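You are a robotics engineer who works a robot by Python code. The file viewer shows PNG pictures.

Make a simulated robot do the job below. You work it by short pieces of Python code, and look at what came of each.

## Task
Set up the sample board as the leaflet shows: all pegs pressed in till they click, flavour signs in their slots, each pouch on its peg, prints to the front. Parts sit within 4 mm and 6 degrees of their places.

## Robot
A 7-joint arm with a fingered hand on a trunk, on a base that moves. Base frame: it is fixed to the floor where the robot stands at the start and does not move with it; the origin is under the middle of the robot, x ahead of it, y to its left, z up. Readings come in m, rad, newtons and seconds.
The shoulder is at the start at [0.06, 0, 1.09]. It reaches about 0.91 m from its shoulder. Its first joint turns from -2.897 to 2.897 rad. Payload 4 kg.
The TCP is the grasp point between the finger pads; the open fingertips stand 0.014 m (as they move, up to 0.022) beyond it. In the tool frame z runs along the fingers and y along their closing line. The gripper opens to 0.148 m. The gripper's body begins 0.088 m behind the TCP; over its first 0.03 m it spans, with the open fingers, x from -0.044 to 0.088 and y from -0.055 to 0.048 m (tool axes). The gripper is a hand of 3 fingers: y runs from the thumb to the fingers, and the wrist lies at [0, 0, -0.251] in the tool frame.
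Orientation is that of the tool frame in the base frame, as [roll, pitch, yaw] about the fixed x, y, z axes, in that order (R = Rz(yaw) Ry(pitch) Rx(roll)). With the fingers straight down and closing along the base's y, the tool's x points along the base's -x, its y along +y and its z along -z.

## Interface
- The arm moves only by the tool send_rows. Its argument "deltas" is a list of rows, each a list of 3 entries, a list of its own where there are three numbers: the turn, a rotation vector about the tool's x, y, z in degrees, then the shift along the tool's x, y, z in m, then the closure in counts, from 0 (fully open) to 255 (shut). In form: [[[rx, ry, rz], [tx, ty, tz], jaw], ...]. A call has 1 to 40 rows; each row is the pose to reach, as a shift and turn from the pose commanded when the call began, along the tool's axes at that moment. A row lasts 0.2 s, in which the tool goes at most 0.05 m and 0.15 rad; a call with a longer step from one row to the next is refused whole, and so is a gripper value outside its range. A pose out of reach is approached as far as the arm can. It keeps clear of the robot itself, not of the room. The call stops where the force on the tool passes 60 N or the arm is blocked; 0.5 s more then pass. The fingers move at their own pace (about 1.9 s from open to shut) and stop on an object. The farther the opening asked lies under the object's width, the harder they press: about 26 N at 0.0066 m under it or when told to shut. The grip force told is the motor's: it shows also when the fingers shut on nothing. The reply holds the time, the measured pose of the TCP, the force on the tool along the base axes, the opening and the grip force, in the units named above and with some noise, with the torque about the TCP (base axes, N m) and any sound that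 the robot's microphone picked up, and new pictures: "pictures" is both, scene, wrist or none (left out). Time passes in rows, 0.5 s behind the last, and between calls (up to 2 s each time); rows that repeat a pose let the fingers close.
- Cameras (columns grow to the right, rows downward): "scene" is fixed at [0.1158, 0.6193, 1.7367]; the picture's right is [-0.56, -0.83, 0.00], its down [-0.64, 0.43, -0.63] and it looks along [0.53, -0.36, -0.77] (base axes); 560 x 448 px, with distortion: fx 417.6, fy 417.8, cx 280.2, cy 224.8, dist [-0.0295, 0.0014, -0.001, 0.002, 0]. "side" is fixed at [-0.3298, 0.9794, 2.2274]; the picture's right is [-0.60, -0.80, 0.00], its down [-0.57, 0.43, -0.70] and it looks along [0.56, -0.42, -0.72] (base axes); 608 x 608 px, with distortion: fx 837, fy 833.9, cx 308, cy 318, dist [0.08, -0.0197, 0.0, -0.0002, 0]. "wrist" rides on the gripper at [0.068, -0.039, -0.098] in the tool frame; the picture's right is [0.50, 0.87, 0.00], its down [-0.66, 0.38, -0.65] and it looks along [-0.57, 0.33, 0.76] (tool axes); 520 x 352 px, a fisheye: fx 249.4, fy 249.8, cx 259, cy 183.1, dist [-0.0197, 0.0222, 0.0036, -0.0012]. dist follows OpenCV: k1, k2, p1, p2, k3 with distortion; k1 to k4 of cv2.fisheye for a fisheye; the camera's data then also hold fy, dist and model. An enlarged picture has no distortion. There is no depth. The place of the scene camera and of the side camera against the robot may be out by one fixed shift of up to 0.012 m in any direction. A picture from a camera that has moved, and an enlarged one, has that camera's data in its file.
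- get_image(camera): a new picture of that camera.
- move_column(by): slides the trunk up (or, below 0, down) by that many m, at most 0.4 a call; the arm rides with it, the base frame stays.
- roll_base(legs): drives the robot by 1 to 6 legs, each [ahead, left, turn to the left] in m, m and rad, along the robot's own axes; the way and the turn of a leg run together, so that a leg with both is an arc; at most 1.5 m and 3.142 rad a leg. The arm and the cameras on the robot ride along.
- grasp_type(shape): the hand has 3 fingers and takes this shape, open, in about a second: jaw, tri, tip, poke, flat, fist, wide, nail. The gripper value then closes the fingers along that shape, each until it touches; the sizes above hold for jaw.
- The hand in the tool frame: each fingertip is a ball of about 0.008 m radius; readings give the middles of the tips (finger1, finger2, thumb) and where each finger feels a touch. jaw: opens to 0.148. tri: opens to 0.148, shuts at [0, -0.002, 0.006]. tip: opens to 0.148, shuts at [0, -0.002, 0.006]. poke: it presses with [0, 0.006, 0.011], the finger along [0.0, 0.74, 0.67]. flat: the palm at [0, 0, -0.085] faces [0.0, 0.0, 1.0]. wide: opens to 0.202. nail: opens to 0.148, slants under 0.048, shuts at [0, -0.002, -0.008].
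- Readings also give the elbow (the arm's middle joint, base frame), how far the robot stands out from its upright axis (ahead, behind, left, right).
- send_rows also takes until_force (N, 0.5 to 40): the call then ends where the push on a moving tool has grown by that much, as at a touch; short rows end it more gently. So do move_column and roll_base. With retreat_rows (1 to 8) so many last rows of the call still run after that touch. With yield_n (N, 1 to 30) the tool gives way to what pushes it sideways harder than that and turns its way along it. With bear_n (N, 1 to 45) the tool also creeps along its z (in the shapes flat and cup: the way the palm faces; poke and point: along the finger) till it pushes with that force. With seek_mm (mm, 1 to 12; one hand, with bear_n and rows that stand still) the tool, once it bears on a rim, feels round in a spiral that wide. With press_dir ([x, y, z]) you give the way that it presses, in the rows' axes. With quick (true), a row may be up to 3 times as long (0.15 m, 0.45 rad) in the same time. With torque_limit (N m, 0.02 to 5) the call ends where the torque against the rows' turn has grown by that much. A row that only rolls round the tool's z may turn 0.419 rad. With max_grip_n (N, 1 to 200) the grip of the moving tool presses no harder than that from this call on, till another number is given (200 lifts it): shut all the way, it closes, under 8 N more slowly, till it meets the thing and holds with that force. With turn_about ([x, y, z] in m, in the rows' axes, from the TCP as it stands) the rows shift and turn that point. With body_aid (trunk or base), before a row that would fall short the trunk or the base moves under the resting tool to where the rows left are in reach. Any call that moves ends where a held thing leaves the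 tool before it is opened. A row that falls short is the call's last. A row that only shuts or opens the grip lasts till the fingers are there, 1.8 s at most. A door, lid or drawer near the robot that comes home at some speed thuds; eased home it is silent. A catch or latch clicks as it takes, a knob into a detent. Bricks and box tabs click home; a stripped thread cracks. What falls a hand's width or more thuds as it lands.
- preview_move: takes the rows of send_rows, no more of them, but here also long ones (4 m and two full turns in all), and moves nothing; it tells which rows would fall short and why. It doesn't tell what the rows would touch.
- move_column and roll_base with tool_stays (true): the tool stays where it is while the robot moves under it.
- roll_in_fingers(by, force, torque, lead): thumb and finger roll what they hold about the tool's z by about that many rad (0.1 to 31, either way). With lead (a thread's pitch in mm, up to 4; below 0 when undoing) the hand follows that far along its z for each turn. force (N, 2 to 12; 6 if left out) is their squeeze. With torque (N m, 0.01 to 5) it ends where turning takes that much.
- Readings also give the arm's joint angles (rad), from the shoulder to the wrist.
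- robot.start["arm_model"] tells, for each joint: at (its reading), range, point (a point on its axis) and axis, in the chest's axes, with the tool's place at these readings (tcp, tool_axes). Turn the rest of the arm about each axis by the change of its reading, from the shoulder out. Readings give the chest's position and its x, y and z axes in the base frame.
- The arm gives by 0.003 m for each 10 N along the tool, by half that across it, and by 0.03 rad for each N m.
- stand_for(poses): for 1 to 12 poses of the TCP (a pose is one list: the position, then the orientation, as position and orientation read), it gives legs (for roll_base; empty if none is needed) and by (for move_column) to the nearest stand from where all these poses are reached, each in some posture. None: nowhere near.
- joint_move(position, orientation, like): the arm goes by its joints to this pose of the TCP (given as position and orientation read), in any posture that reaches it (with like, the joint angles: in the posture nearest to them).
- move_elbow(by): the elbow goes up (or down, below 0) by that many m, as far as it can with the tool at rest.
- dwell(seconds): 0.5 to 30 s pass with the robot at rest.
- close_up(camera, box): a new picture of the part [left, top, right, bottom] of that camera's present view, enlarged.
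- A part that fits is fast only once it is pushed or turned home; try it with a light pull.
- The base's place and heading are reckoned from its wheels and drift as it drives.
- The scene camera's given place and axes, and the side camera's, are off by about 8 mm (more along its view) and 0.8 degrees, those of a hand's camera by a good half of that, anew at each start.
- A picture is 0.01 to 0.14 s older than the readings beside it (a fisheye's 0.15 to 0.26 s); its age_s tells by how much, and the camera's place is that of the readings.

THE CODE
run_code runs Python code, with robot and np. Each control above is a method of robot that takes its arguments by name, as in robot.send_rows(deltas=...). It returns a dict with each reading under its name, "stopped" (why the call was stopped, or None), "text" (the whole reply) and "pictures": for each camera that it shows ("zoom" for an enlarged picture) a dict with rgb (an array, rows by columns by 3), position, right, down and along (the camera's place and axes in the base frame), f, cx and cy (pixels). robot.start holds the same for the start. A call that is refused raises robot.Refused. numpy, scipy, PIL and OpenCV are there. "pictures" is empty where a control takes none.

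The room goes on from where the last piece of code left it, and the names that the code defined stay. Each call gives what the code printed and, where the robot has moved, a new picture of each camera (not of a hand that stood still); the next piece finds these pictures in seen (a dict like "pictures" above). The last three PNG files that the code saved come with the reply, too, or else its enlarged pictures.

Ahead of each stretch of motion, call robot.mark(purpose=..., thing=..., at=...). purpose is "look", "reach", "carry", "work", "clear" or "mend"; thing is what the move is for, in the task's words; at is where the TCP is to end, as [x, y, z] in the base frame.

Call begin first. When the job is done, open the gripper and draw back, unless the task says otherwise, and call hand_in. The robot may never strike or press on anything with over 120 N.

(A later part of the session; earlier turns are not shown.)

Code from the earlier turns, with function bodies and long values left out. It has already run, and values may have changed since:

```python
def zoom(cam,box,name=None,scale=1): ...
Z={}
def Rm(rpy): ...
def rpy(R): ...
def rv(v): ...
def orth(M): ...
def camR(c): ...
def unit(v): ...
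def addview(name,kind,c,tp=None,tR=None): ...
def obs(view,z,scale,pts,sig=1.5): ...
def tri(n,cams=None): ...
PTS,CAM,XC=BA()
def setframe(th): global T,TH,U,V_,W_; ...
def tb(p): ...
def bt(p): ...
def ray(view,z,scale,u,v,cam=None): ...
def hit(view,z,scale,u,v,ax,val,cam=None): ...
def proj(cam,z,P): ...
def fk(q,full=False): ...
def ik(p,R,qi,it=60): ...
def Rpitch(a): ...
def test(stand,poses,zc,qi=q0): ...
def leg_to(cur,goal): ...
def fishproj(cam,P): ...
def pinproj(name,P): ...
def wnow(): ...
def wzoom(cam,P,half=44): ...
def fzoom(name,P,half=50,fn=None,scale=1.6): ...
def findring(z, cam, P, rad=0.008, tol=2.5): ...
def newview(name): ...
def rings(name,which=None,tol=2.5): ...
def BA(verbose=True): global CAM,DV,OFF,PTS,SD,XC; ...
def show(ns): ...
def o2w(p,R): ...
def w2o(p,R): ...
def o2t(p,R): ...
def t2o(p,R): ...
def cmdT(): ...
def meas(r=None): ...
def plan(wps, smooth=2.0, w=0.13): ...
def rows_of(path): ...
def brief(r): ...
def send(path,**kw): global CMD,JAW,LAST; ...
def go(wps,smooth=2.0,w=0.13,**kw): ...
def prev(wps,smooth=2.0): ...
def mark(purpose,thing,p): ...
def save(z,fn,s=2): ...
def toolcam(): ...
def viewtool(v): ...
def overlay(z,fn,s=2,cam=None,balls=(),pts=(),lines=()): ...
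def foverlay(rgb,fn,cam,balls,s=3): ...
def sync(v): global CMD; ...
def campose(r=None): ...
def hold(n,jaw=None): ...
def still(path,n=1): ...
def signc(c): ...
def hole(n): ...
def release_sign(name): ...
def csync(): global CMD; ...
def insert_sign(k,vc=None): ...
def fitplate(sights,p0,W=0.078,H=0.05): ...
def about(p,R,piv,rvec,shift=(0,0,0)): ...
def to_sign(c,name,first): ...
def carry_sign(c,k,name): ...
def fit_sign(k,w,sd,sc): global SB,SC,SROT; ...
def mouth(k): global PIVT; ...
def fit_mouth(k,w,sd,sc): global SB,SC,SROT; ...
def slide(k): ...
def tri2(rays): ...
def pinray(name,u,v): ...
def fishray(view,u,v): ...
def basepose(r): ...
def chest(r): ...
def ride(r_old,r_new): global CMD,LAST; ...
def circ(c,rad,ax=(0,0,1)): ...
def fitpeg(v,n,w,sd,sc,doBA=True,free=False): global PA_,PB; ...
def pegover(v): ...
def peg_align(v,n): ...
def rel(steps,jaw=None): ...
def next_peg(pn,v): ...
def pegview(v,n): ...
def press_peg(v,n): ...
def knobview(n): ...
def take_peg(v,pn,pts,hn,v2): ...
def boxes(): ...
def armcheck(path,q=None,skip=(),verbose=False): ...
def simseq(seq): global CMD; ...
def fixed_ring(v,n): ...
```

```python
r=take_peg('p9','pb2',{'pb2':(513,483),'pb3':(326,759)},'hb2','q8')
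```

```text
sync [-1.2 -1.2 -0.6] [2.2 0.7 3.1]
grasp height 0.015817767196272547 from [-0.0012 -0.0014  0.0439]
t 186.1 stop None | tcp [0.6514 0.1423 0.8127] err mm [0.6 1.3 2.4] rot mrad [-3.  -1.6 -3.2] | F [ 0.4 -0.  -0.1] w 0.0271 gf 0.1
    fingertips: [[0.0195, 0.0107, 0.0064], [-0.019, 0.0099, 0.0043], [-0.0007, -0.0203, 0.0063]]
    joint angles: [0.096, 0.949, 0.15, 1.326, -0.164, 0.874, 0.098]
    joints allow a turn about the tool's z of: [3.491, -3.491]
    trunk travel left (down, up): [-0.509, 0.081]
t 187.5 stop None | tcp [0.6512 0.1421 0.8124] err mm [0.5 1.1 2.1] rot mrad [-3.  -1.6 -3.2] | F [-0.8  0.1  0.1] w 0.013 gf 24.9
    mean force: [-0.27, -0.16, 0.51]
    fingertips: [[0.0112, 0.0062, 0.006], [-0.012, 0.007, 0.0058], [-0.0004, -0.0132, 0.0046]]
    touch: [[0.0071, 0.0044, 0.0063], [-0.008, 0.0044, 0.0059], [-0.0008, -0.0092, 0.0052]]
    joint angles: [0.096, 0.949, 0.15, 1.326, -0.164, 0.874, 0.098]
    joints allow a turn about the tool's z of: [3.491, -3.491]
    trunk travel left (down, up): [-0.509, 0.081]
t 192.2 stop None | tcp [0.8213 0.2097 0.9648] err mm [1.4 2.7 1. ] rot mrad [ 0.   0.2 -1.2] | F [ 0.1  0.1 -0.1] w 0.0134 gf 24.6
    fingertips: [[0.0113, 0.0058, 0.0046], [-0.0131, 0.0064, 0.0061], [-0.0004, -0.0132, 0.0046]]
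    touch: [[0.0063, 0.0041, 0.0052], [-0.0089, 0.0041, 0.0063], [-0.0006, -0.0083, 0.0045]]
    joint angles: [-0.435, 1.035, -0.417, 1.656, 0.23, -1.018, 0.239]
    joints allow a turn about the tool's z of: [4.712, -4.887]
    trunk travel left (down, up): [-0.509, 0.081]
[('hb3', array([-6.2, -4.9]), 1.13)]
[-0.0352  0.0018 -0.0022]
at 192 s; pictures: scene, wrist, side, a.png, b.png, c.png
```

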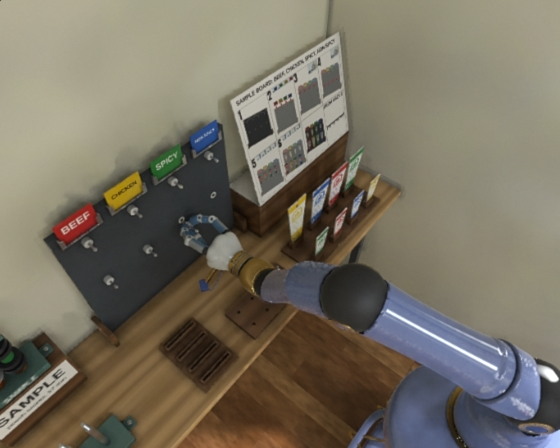

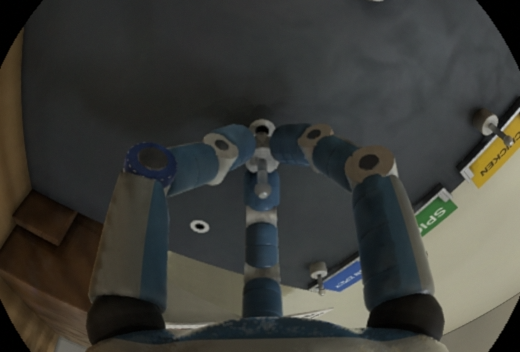

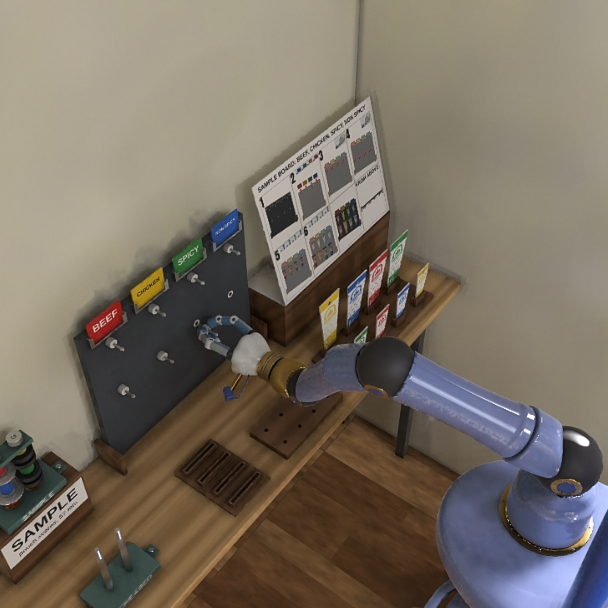

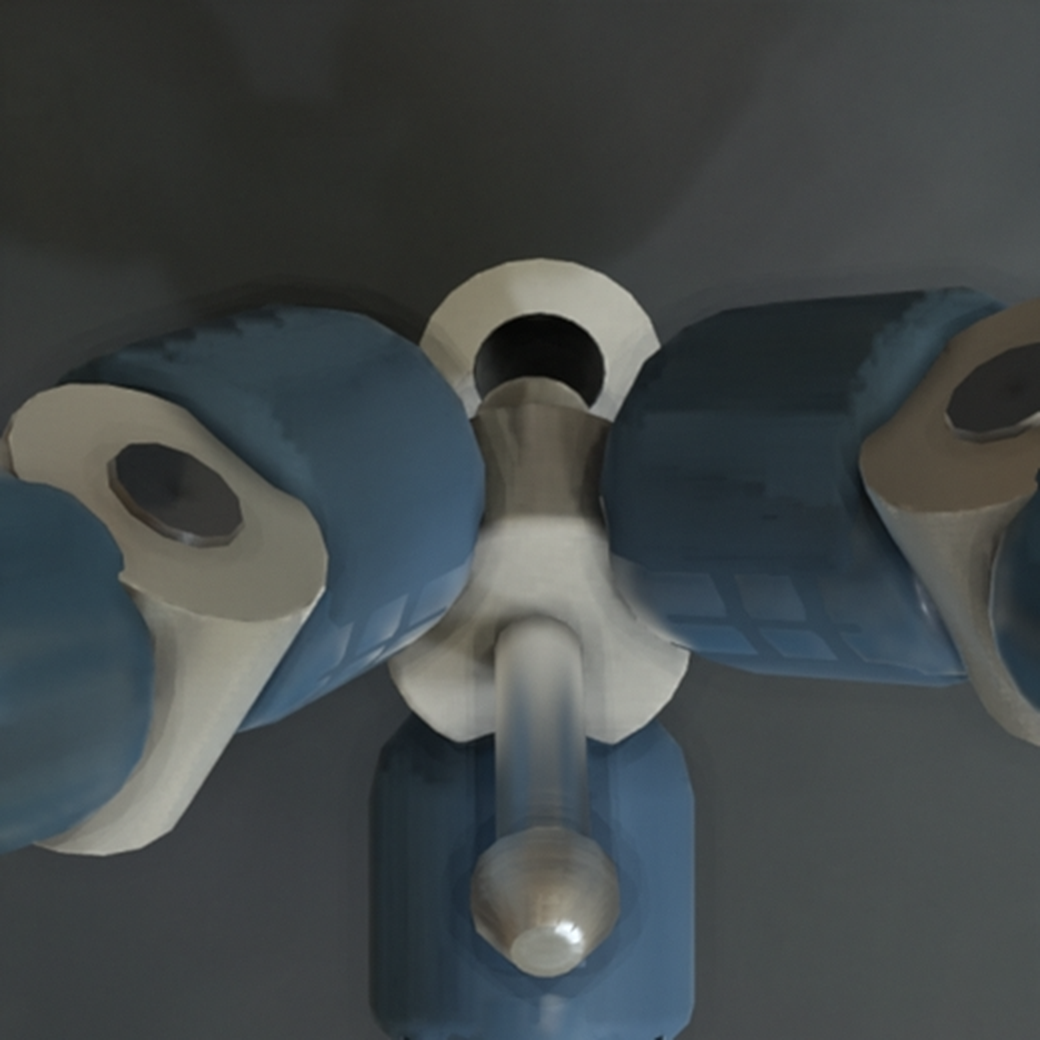

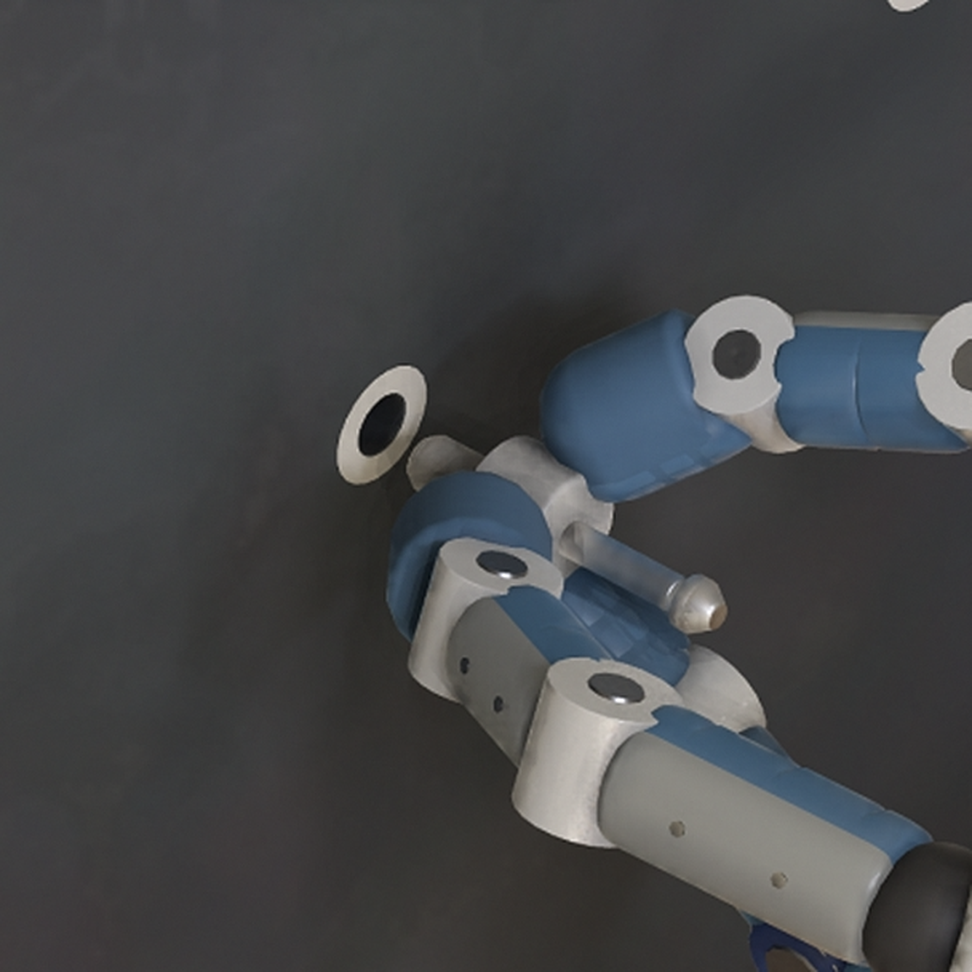

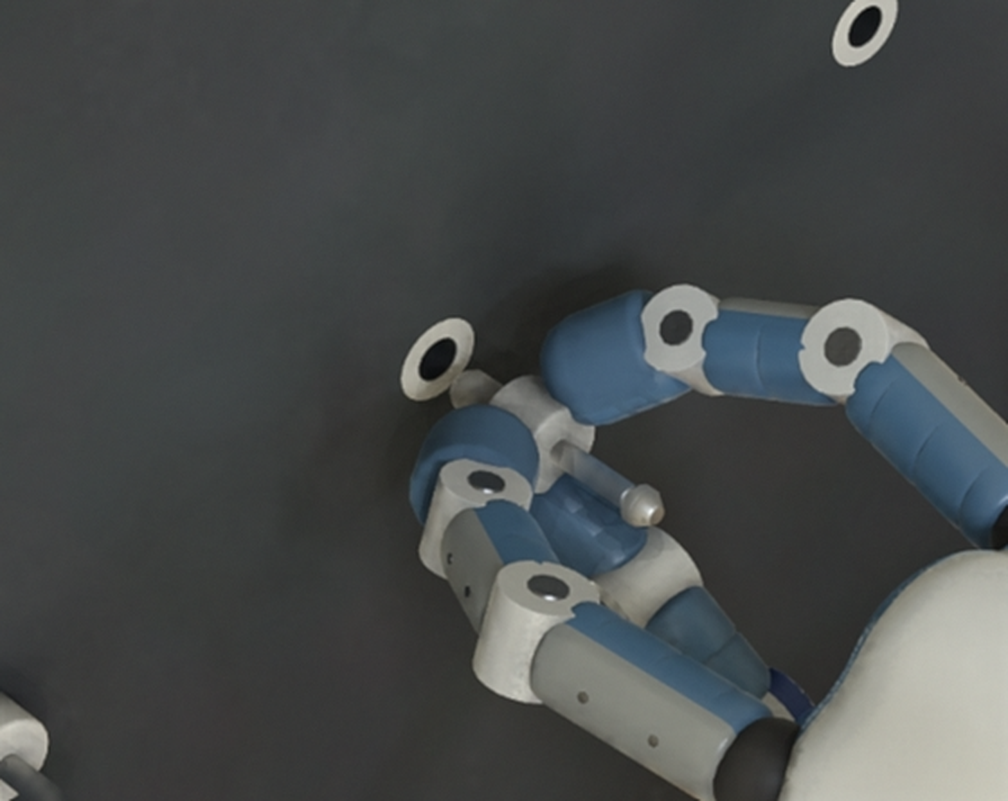

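```python
fitpeg('q8','hb2',dict(hole=(539,370),ball=(545,896),tip=(548,950),base=(538,655)),dict(ball=(695,602),tip=(718,617),shank=(431,462)),dict(ball=(642,504),tip=(657,517),shank=(469,389)))
```

```text
res [0.17 0.28 0.55 0.2  0.26 0.18 0.37 0.31 0.16] 
collar bottom [-20.1368   0.8189   0.0225] shank tip [-10.1408   1.0924  -0.044 ] tilt deg v,w [-1.5679  0.3809] | in tool [-0.4095  0.7913 15.0508] [-1.517   0.2061] | tcp [-35.1903   1.2138  -0.7242]
at 192 s; pictures: none, as the robot has not moved
```

```python
r=press_peg('q8','hb2')
```

```text
sync [0.9 1.2 0.1] [-1.6  3.   0.9]
t 193.7 stop None | tcp [0.834  0.2081 0.9653] err mm [-1.   0.2  1.4] rot mrad [-4.5 -1.   0.2] | F [-3.3  0.9  1. ] w 0.0134 gf 24.9
    fingertips: [[0.0113, 0.0058, 0.0046], [-0.0131, 0.0064, 0.0061], [-0.0004, -0.0132, 0.0046]]
    touch: [[0.007, 0.0041, 0.0041], [-0.0098, 0.0043, 0.0056], [-0.0013, -0.0091, 0.0047]]
    joint angles: [-0.433, 1.061, -0.417, 1.59, 0.278, -0.977, 0.206]
    joints allow a turn about the tool's z of: [4.712, -4.887]
    trunk travel left (down, up): [-0.509, 0.081]
t 195.3 stop None | tcp [0.8424 0.2089 0.9646] err mm [-5.1  1.   0.7] rot mrad [-4.5 -1.   0.2] | F [-14.9   0.2   0.2] w 0.0134 gf 24.9
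    fingertips: [[0.0113, 0.0058, 0.0046], [-0.0128, 0.0065, 0.0045], [-0.0004, -0.0132, 0.0046]]
    touch: [[0.0069, 0.0042, 0.0062], [-0.009, 0.0039, 0.005], [-0.0003, -0.0087, 0.0063]]
    joint angles: [-0.422, 1.079, -0.415, 1.55, 0.278, -0.953, 0.202]
    joints allow a turn about the tool's z of: [4.712, -4.887]
    trunk travel left (down, up): [-0.509, 0.081]
    heard: snap
t 196.0 stop None | tcp [0.8415 0.2087 0.9648] err mm [3.  0.9 0.9] rot mrad [-4.5 -1.   2.2] | F [4.7 1.9 0.3] w 0.0135 gf 24.9
    fingertips: [[0.0113, 0.0058, 0.0046], [-0.0128, 0.0065, 0.0045], [-0.0004, -0.0132, 0.0046]]
    touch: [[0.0068, 0.0045, 0.0053], [-0.0088, 0.0042, 0.0049], [-0.0014, -0.0088, 0.0048]]
    joint angles: [-0.424, 1.07, -0.414, 1.564, 0.276, -0.963, 0.204]
    joints allow a turn about the tool's z of: [4.712, -4.887]
    trunk travel left (down, up): [-0.509, 0.081]
tcp [-0.0146  0.001   0.0011]
at 196 s; pictures: scene, wrist, side, b.png
```

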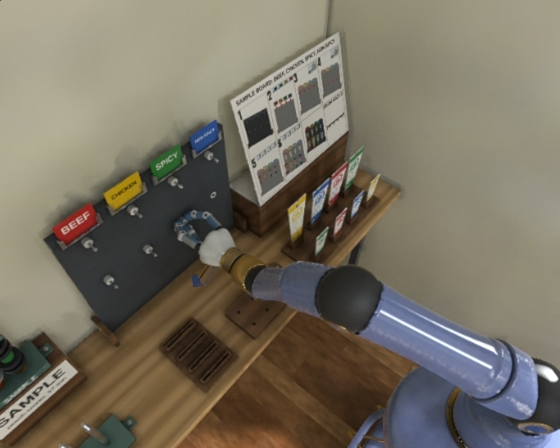

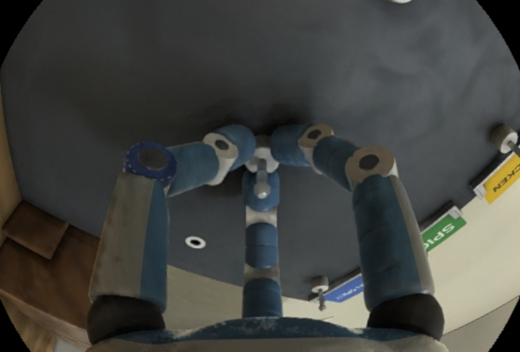

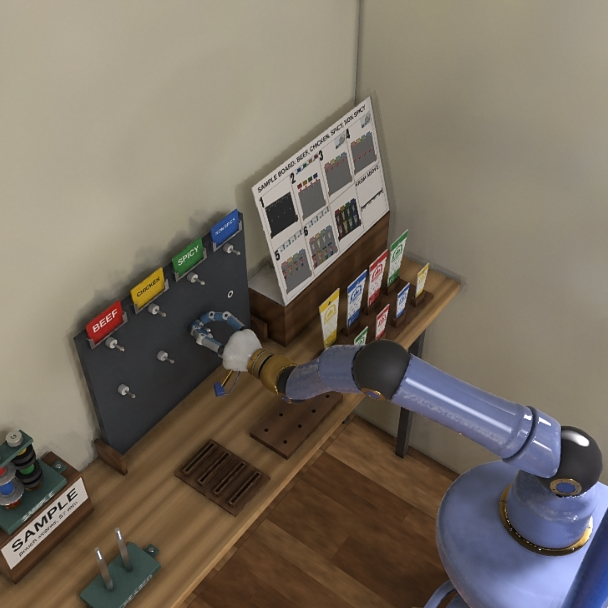

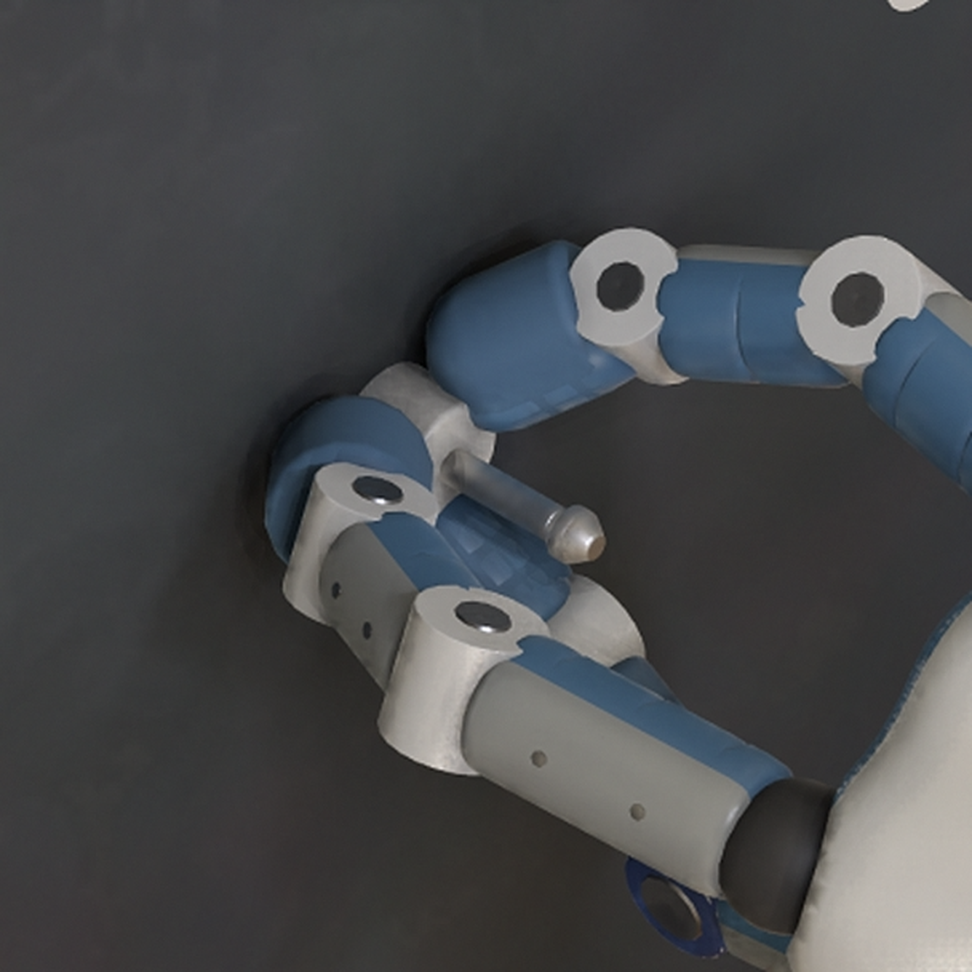

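```python
print(tb(PTS['pb3']))
r=next_peg('pb3','p10'); knobview('hb2')
```

```text
[0.6509 0.0909 0.8276]
t 197.8 stop None | tcp [0.8417 0.2074 0.9663] err mm [ 3.2 -0.4  2.4] rot mrad [-4.5 -1.   0.2] | F [ 1.  -1.   0.1] w 0.0216 gf 0.0
    mean force: [-0.38, 0.13, -0.77]
    fingertips: [[0.0136, 0.0076, 0.0053], [-0.0166, 0.0082, 0.0055], [-0.0001, -0.0168, 0.0056]]
    joint angles: [-0.424, 1.07, -0.414, 1.56, 0.279, -0.956, 0.201]
    joints allow a turn about the tool's z of: [4.712, -4.887]
    trunk travel left (down, up): [-0.508, 0.082]
t 202.5 stop None | tcp [0.652  0.0916 0.855 ] err mm [1.2 0.6 0.4] rot mrad [-9.  -4.6 -2.2] | F [ 0.7  1.  -0.5] w 0.0266 gf 0.1
    fingertips: [[0.0192, 0.0099, 0.0055], [-0.0182, 0.0116, 0.0067], [0.0003, -0.0213, 0.0059]]
    joint angles: [0.272, 0.89, 0.302, 1.314, -0.295, 0.974, 0.089]
    joints allow a turn about the tool's z of: [3.665, -3.491]
    trunk travel left (down, up): [-0.508, 0.082]
at 203 s; pictures: scene, wrist, side, a.png, b.png, c.png
```

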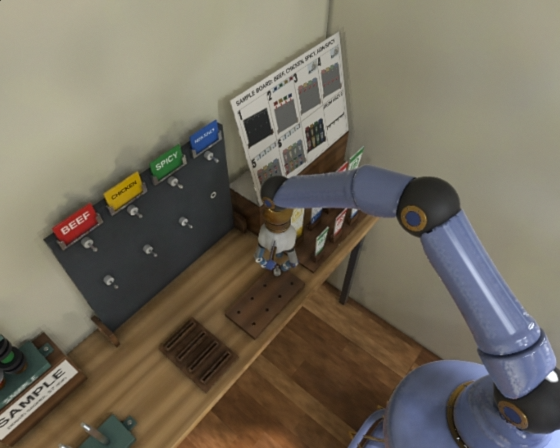

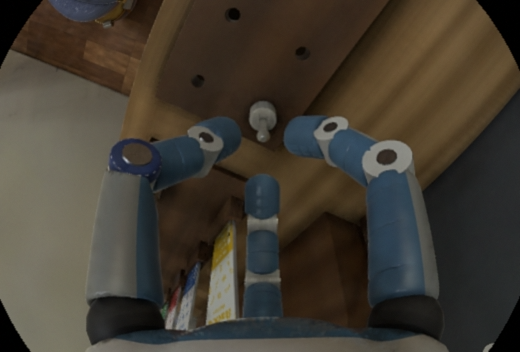

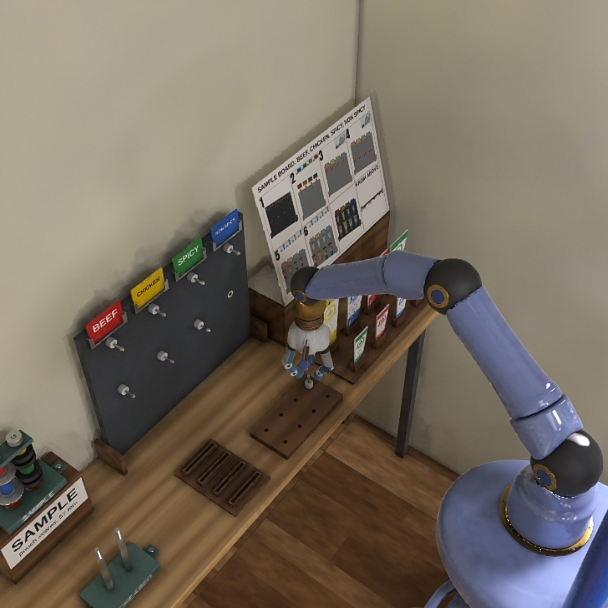

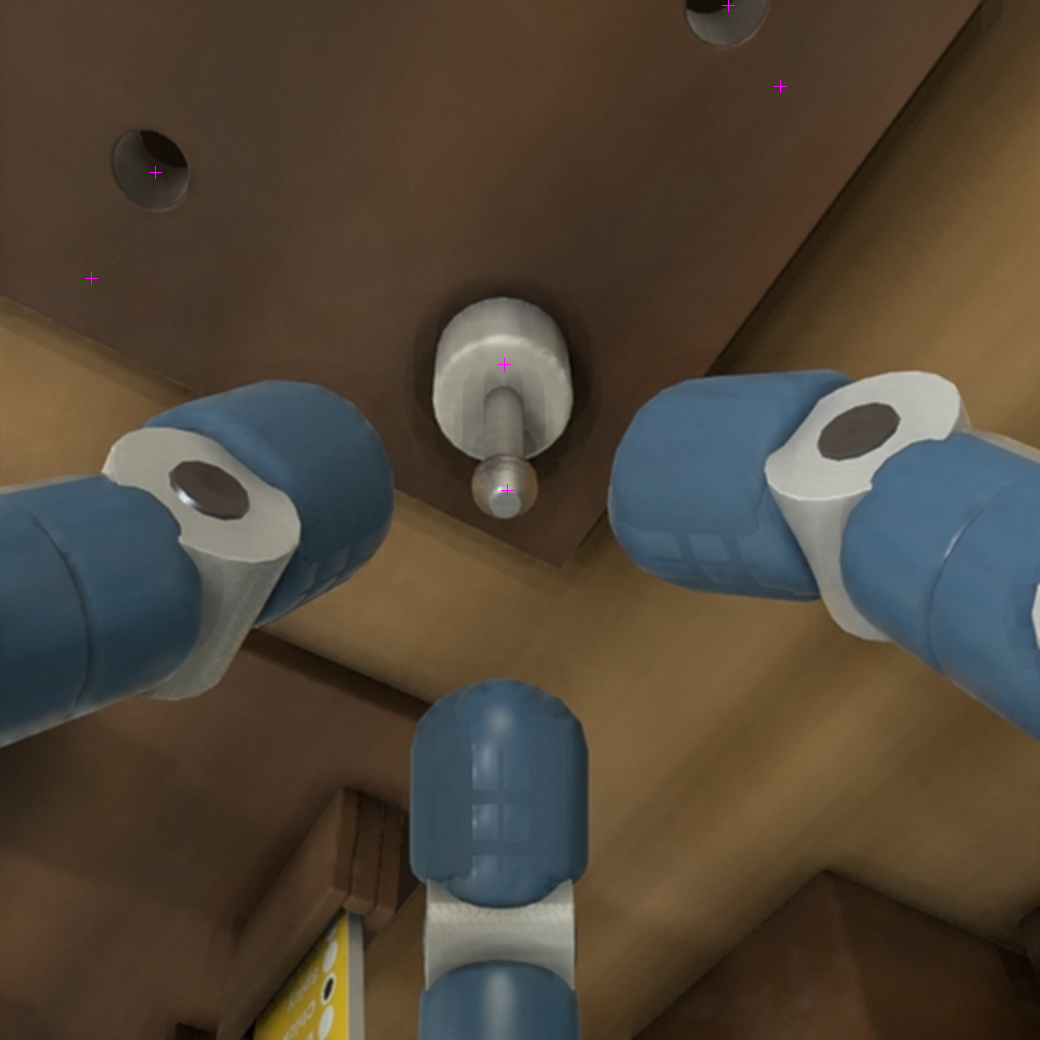

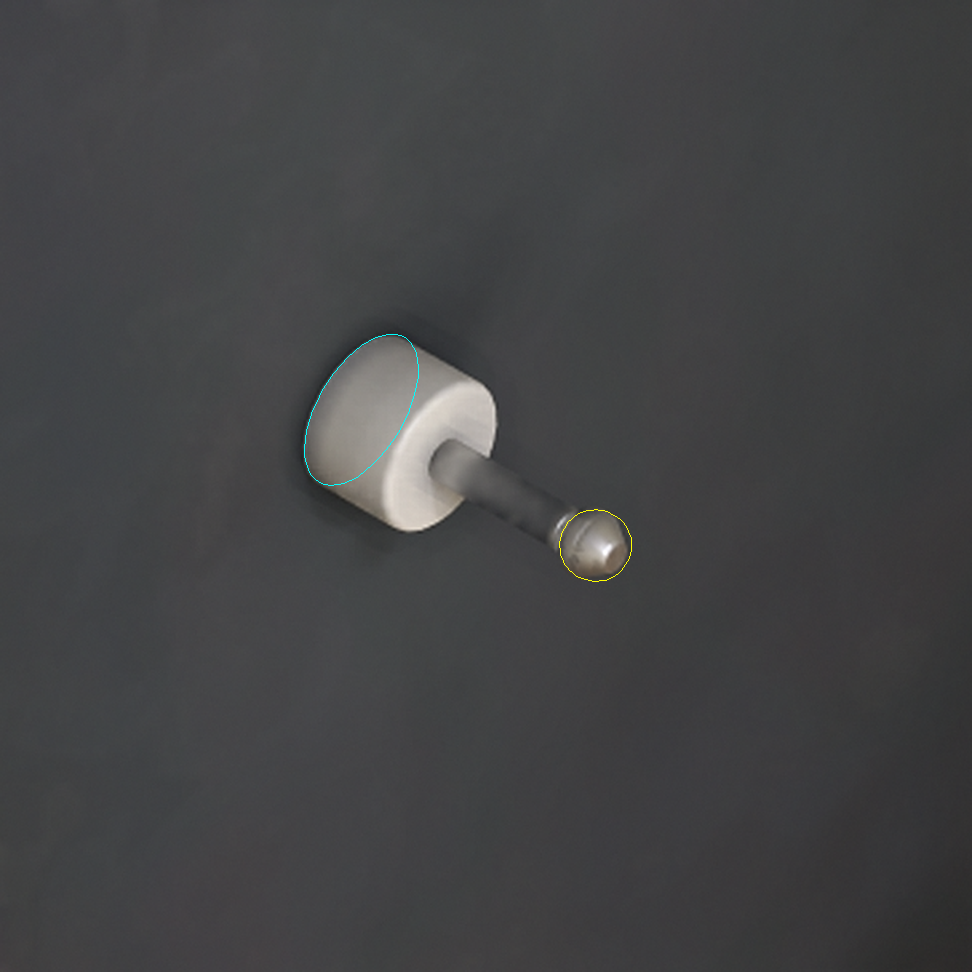

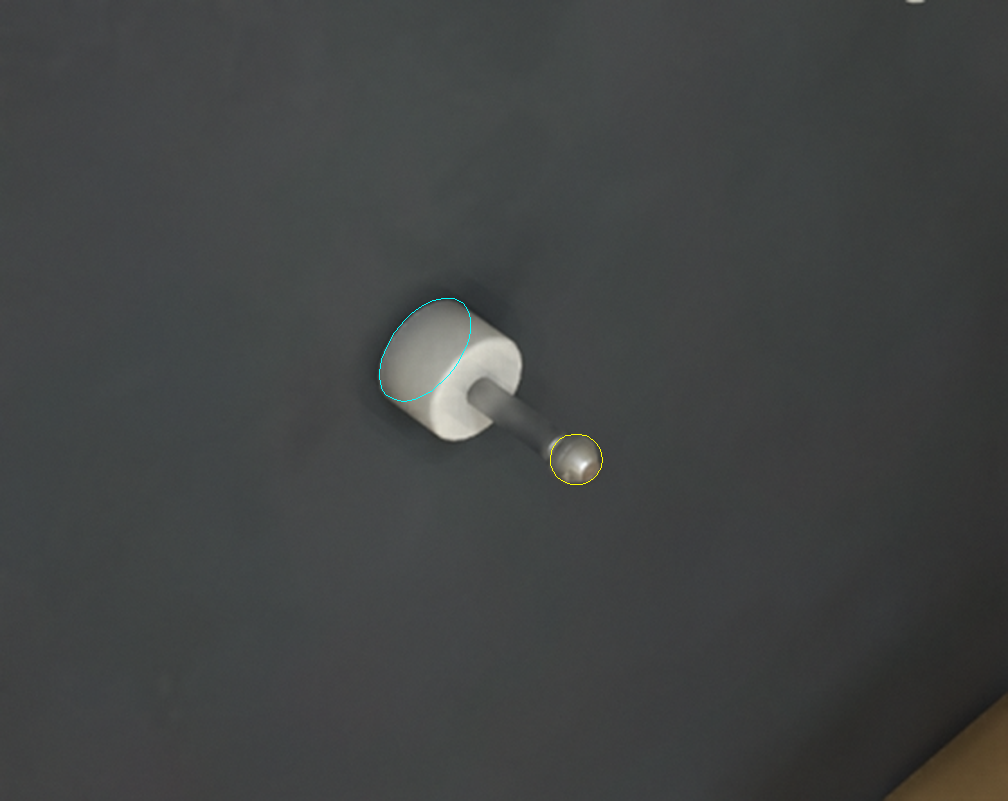

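```python
Z['p10pouch']=zoom('wrist',[140,180,312,352])
r=take_peg('p10','pb3',{'pb3':(505,486),'ptBR':(562,567)},'hb3','q9')
```

```text
sync [-1. -0.  0.] [-7.6 -3.2 -2.1]
grasp height 0.015893119795633747 from [-0.001  -0.      0.0444]
t 204.3 stop None | tcp [0.6529 0.0911 0.8115] err mm [2.  0.2 1.3] rot mrad [-0.  -0.6 -5.2] | F [-0.2  0.4  0. ] w 0.0266 gf 0.1
    fingertips: [[0.0192, 0.0099, 0.0055], [-0.0182, 0.0116, 0.0067], [0.0003, -0.0213, 0.0059]]
    joint angles: [0.264, 0.974, 0.284, 1.299, -0.302, 0.911, 0.089]
    joints allow a turn about the tool's z of: [3.665, -3.491]
    trunk travel left (down, up): [-0.508, 0.082]
t 205.6 stop None | tcp [0.6523 0.091  0.8112] err mm [1.5 0.1 1. ] rot mrad [-3.   1.6 -2.3] | F [-0.6  0.9  0. ] w 0.0135 gf 25.9
    mean force: [-0.55, -0.23, 0.0]
    fingertips: [[0.0114, 0.0075, 0.0048], [-0.0112, 0.0061, 0.0059], [-0.0007, -0.0128, 0.0045]]
    touch: [[0.0074, 0.0047, 0.0045], [-0.0072, 0.0041, 0.0051], [0.0008, -0.009, 0.0054]]
    joint angles: [0.264, 0.974, 0.284, 1.302, -0.302, 0.909, 0.089]
    joints allow a turn about the tool's z of: [3.665, -3.491]
    trunk travel left (down, up): [-0.508, 0.082]
t 210.4 stop None | tcp [0.8224 0.0968 0.9655] err mm [ 2.4 -2.2  1.8] rot mrad [2.  4.2 0.8] | F [ 0.2 -0.8  0.3] w 0.0135 gf 17.5
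    fingertips: [[0.0128, 0.0071, 0.0048], [-0.0112, 0.0061, 0.0059], [-0.0006, -0.014, 0.0058]]
    touch: [[0.0089, 0.004, 0.0048], [-0.006, 0.0038, 0.0054], [0.0024, -0.0091, 0.0062]]
    joint angles: [0.056, 0.977, -0.059, 1.662, -0.106, -1.07, 0.101]
    joints allow a turn about the tool's z of: [4.887, -4.712]
    trunk travel left (down, up): [-0.508, 0.082]
[]
[-0.0347 -0.002  -0.0005]
at 210 s; pictures: scene, wrist, side, a.png, b.png, c.png
```

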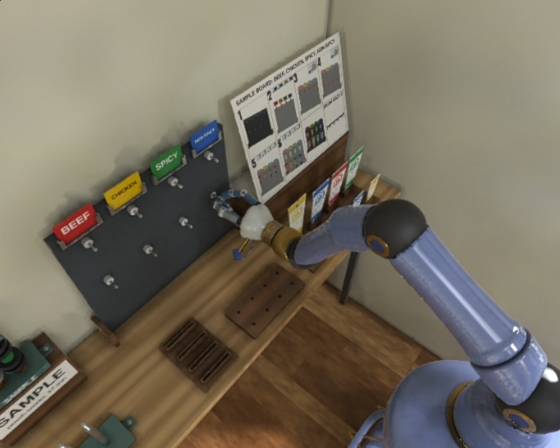

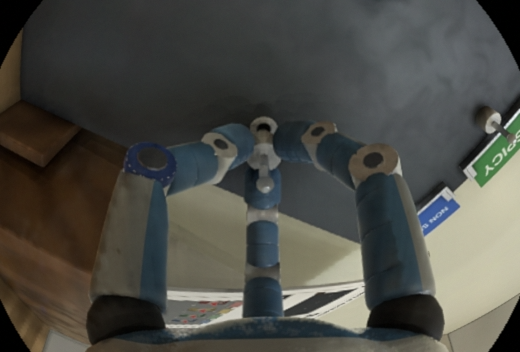

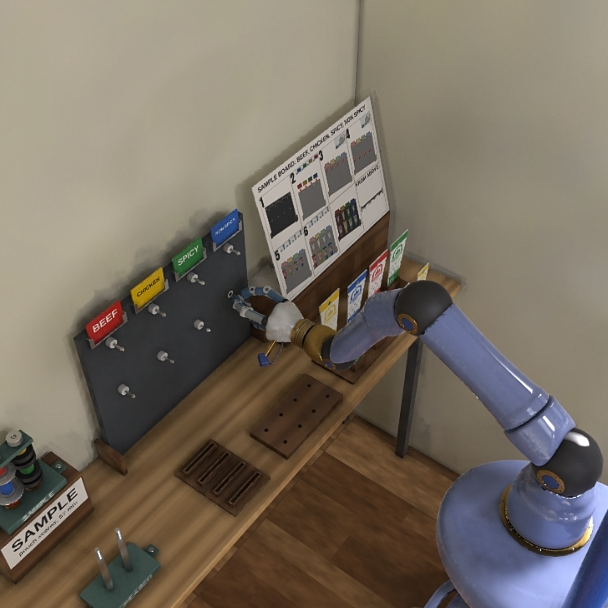

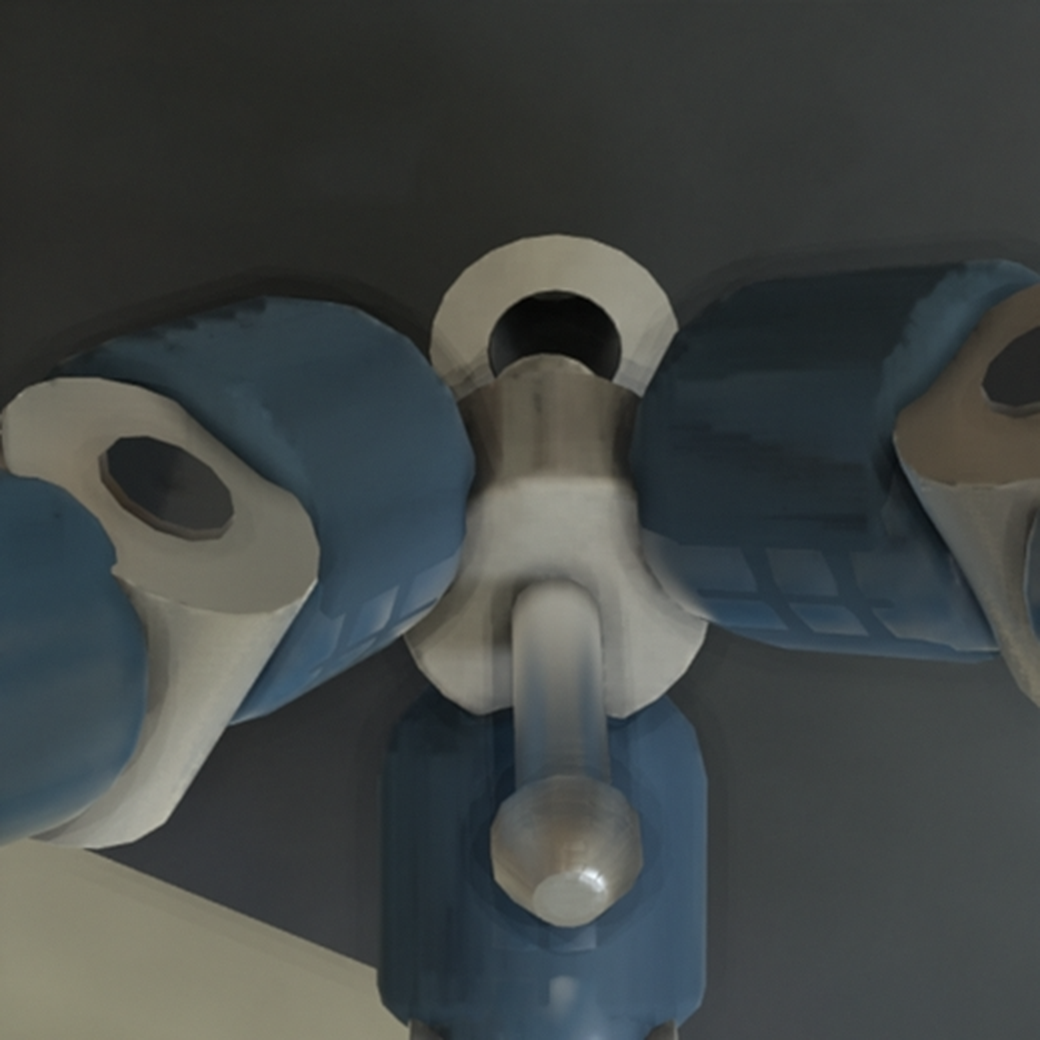

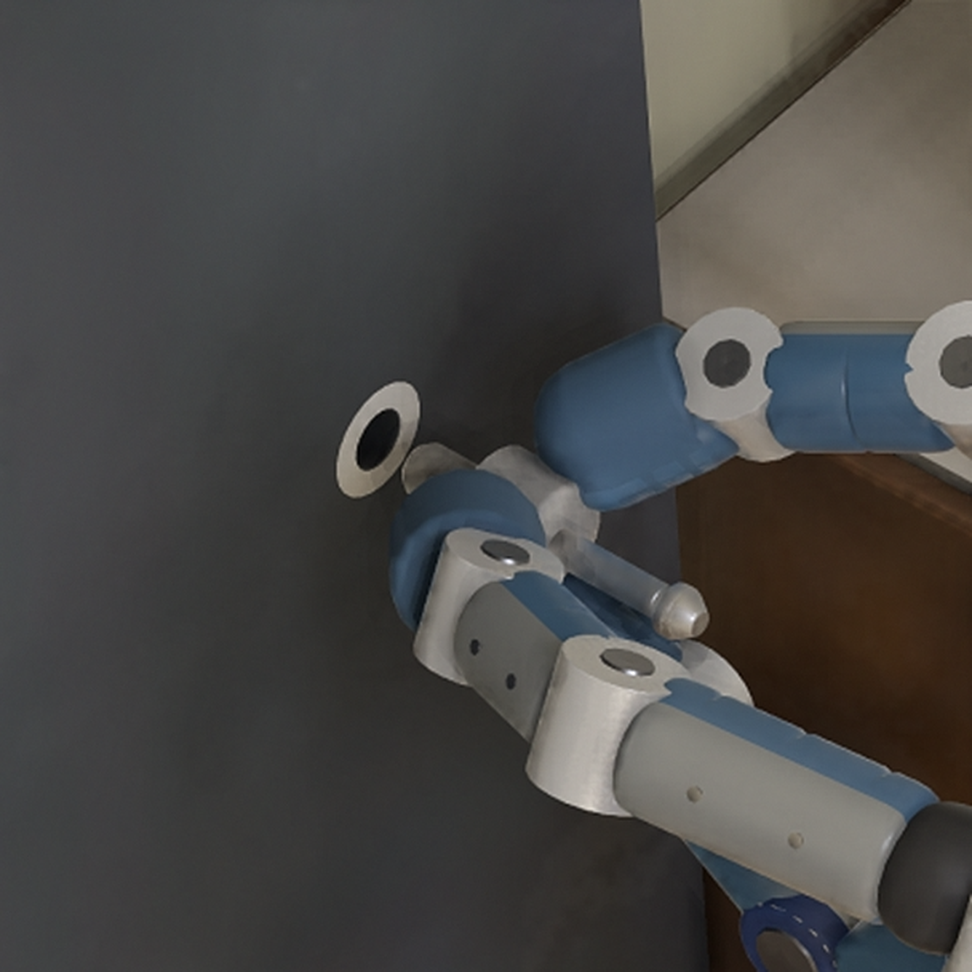

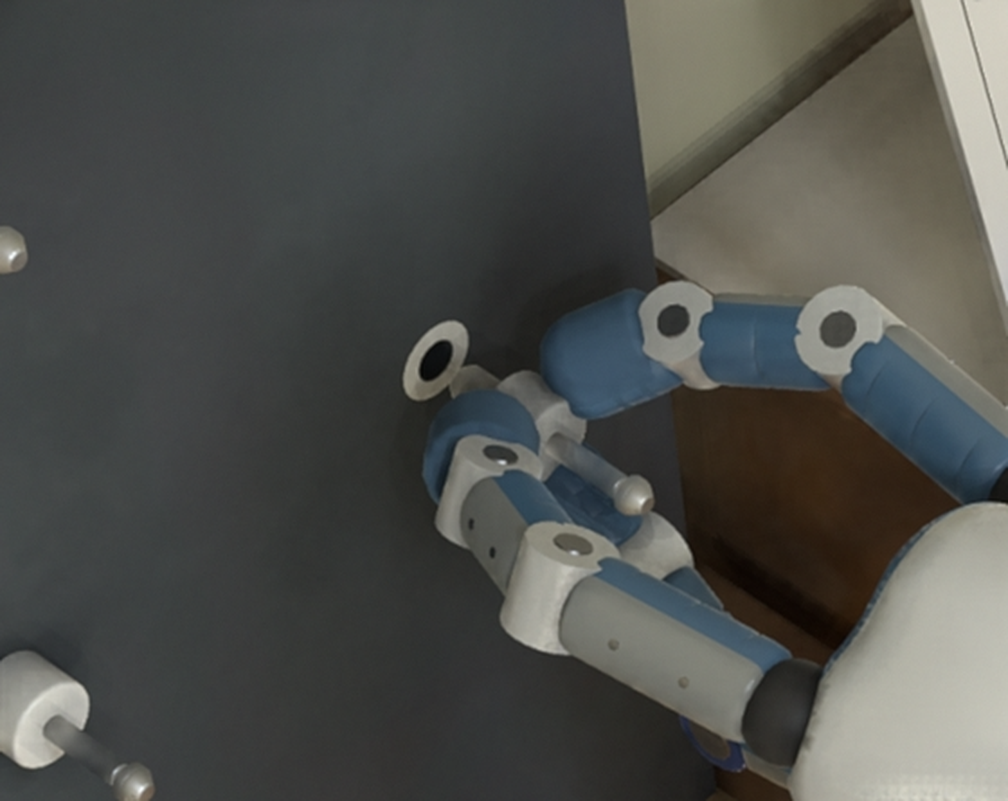

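```python
fitpeg('q9','hb3',dict(hole=(555,349),ball=(566,847),tip=(569,899),base=(556,619)),dict(ball=(679,610),tip=(700,624),shank=(425,470)),dict(ball=(633,495),tip=(647,506),shank=(467,385)))
```

```text
res [0.08 0.2  0.49 0.16 0.15 0.16 0.16 0.23 0.15] 
collar bottom [-19.3664   0.6668  -0.2557] shank tip [-9.3667  0.6049 -0.2214] tilt deg v,w [ 0.3549 -0.1964] | in tool [ 2.0263  0.1741 14.5817] [ 0.5287 -0.5059] | tcp [-33.9427  -1.4037  -0.3517]
at 210 s; pictures: none, as the robot has not moved
```

```python
r=press_peg('q9','hb3')
```

```text
sync [ 2.  -1.5  0.6] [0.3 5.4 3. ]
t 211.9 stop None | tcp [0.8344 0.0975 0.9662] err mm [-1.2  0.8  1.6] rot mrad [-1.3 -5.6 -6.4] | F [-4.4  1.7  0.3] w 0.0134 gf 24.8
    fingertips: [[0.0131, 0.0061, 0.0048], [-0.0097, 0.006, 0.0048], [-0.0006, -0.014, 0.0058]]
    touch: [[0.009, 0.0041, 0.0054], [-0.0063, 0.0034, 0.0044], [0.0011, -0.0081, 0.0047]]
    joint angles: [0.056, 0.997, -0.059, 1.607, -0.108, -1.035, 0.105]
    joints allow a turn about the tool's z of: [4.887, -4.712]
    trunk travel left (down, up): [-0.508, 0.082]
t 213.5 stop None | tcp [0.8419 0.0973 0.9648] err mm [-6.1  0.5  0.2] rot mrad [-1.3 -5.6 -6.4] | F [-12.2   1.5   0.1] w 0.0141 gf 24.6
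    fingertips: [[0.0126, 0.0067, 0.0054], [-0.0097, 0.006, 0.0048], [0.0002, -0.0133, 0.0046]]
    touch: [[0.0086, 0.005, 0.0052], [-0.0057, 0.0035, 0.0045], [-0.0003, -0.0089, 0.0055]]
    joint angles: [0.056, 1.016, -0.058, 1.562, -0.108, -1.009, 0.106]
    joints allow a turn about the tool's z of: [4.887, -4.712]
    trunk travel left (down, up): [-0.508, 0.082]
    heard: snap
t 214.6 stop None | tcp [0.8414 0.0979 0.9655] err mm [1.2 1.2 0.9] rot mrad [-1.3 -5.6 -8.4] | F [5.9 1.5 0.6] w 0.0136 gf 25.1
    fingertips: [[0.0126, 0.0067, 0.0054], [-0.0097, 0.006, 0.0048], [-0.0001, -0.0134, 0.0053]]
    touch: [[0.0097, 0.004, 0.0052], [-0.0064, 0.0038, 0.0056], [0.0013, -0.0089, 0.0051]]
    joint angles: [0.056, 1.007, -0.058, 1.576, -0.108, -1.016, 0.105]
    joints allow a turn about the tool's z of: [4.887, -4.712]
    trunk travel left (down, up): [-0.508, 0.082]
tcp [-0.0156 -0.0017  0.0008]
at 215 s; pictures: scene, wrist, side, b.png
```

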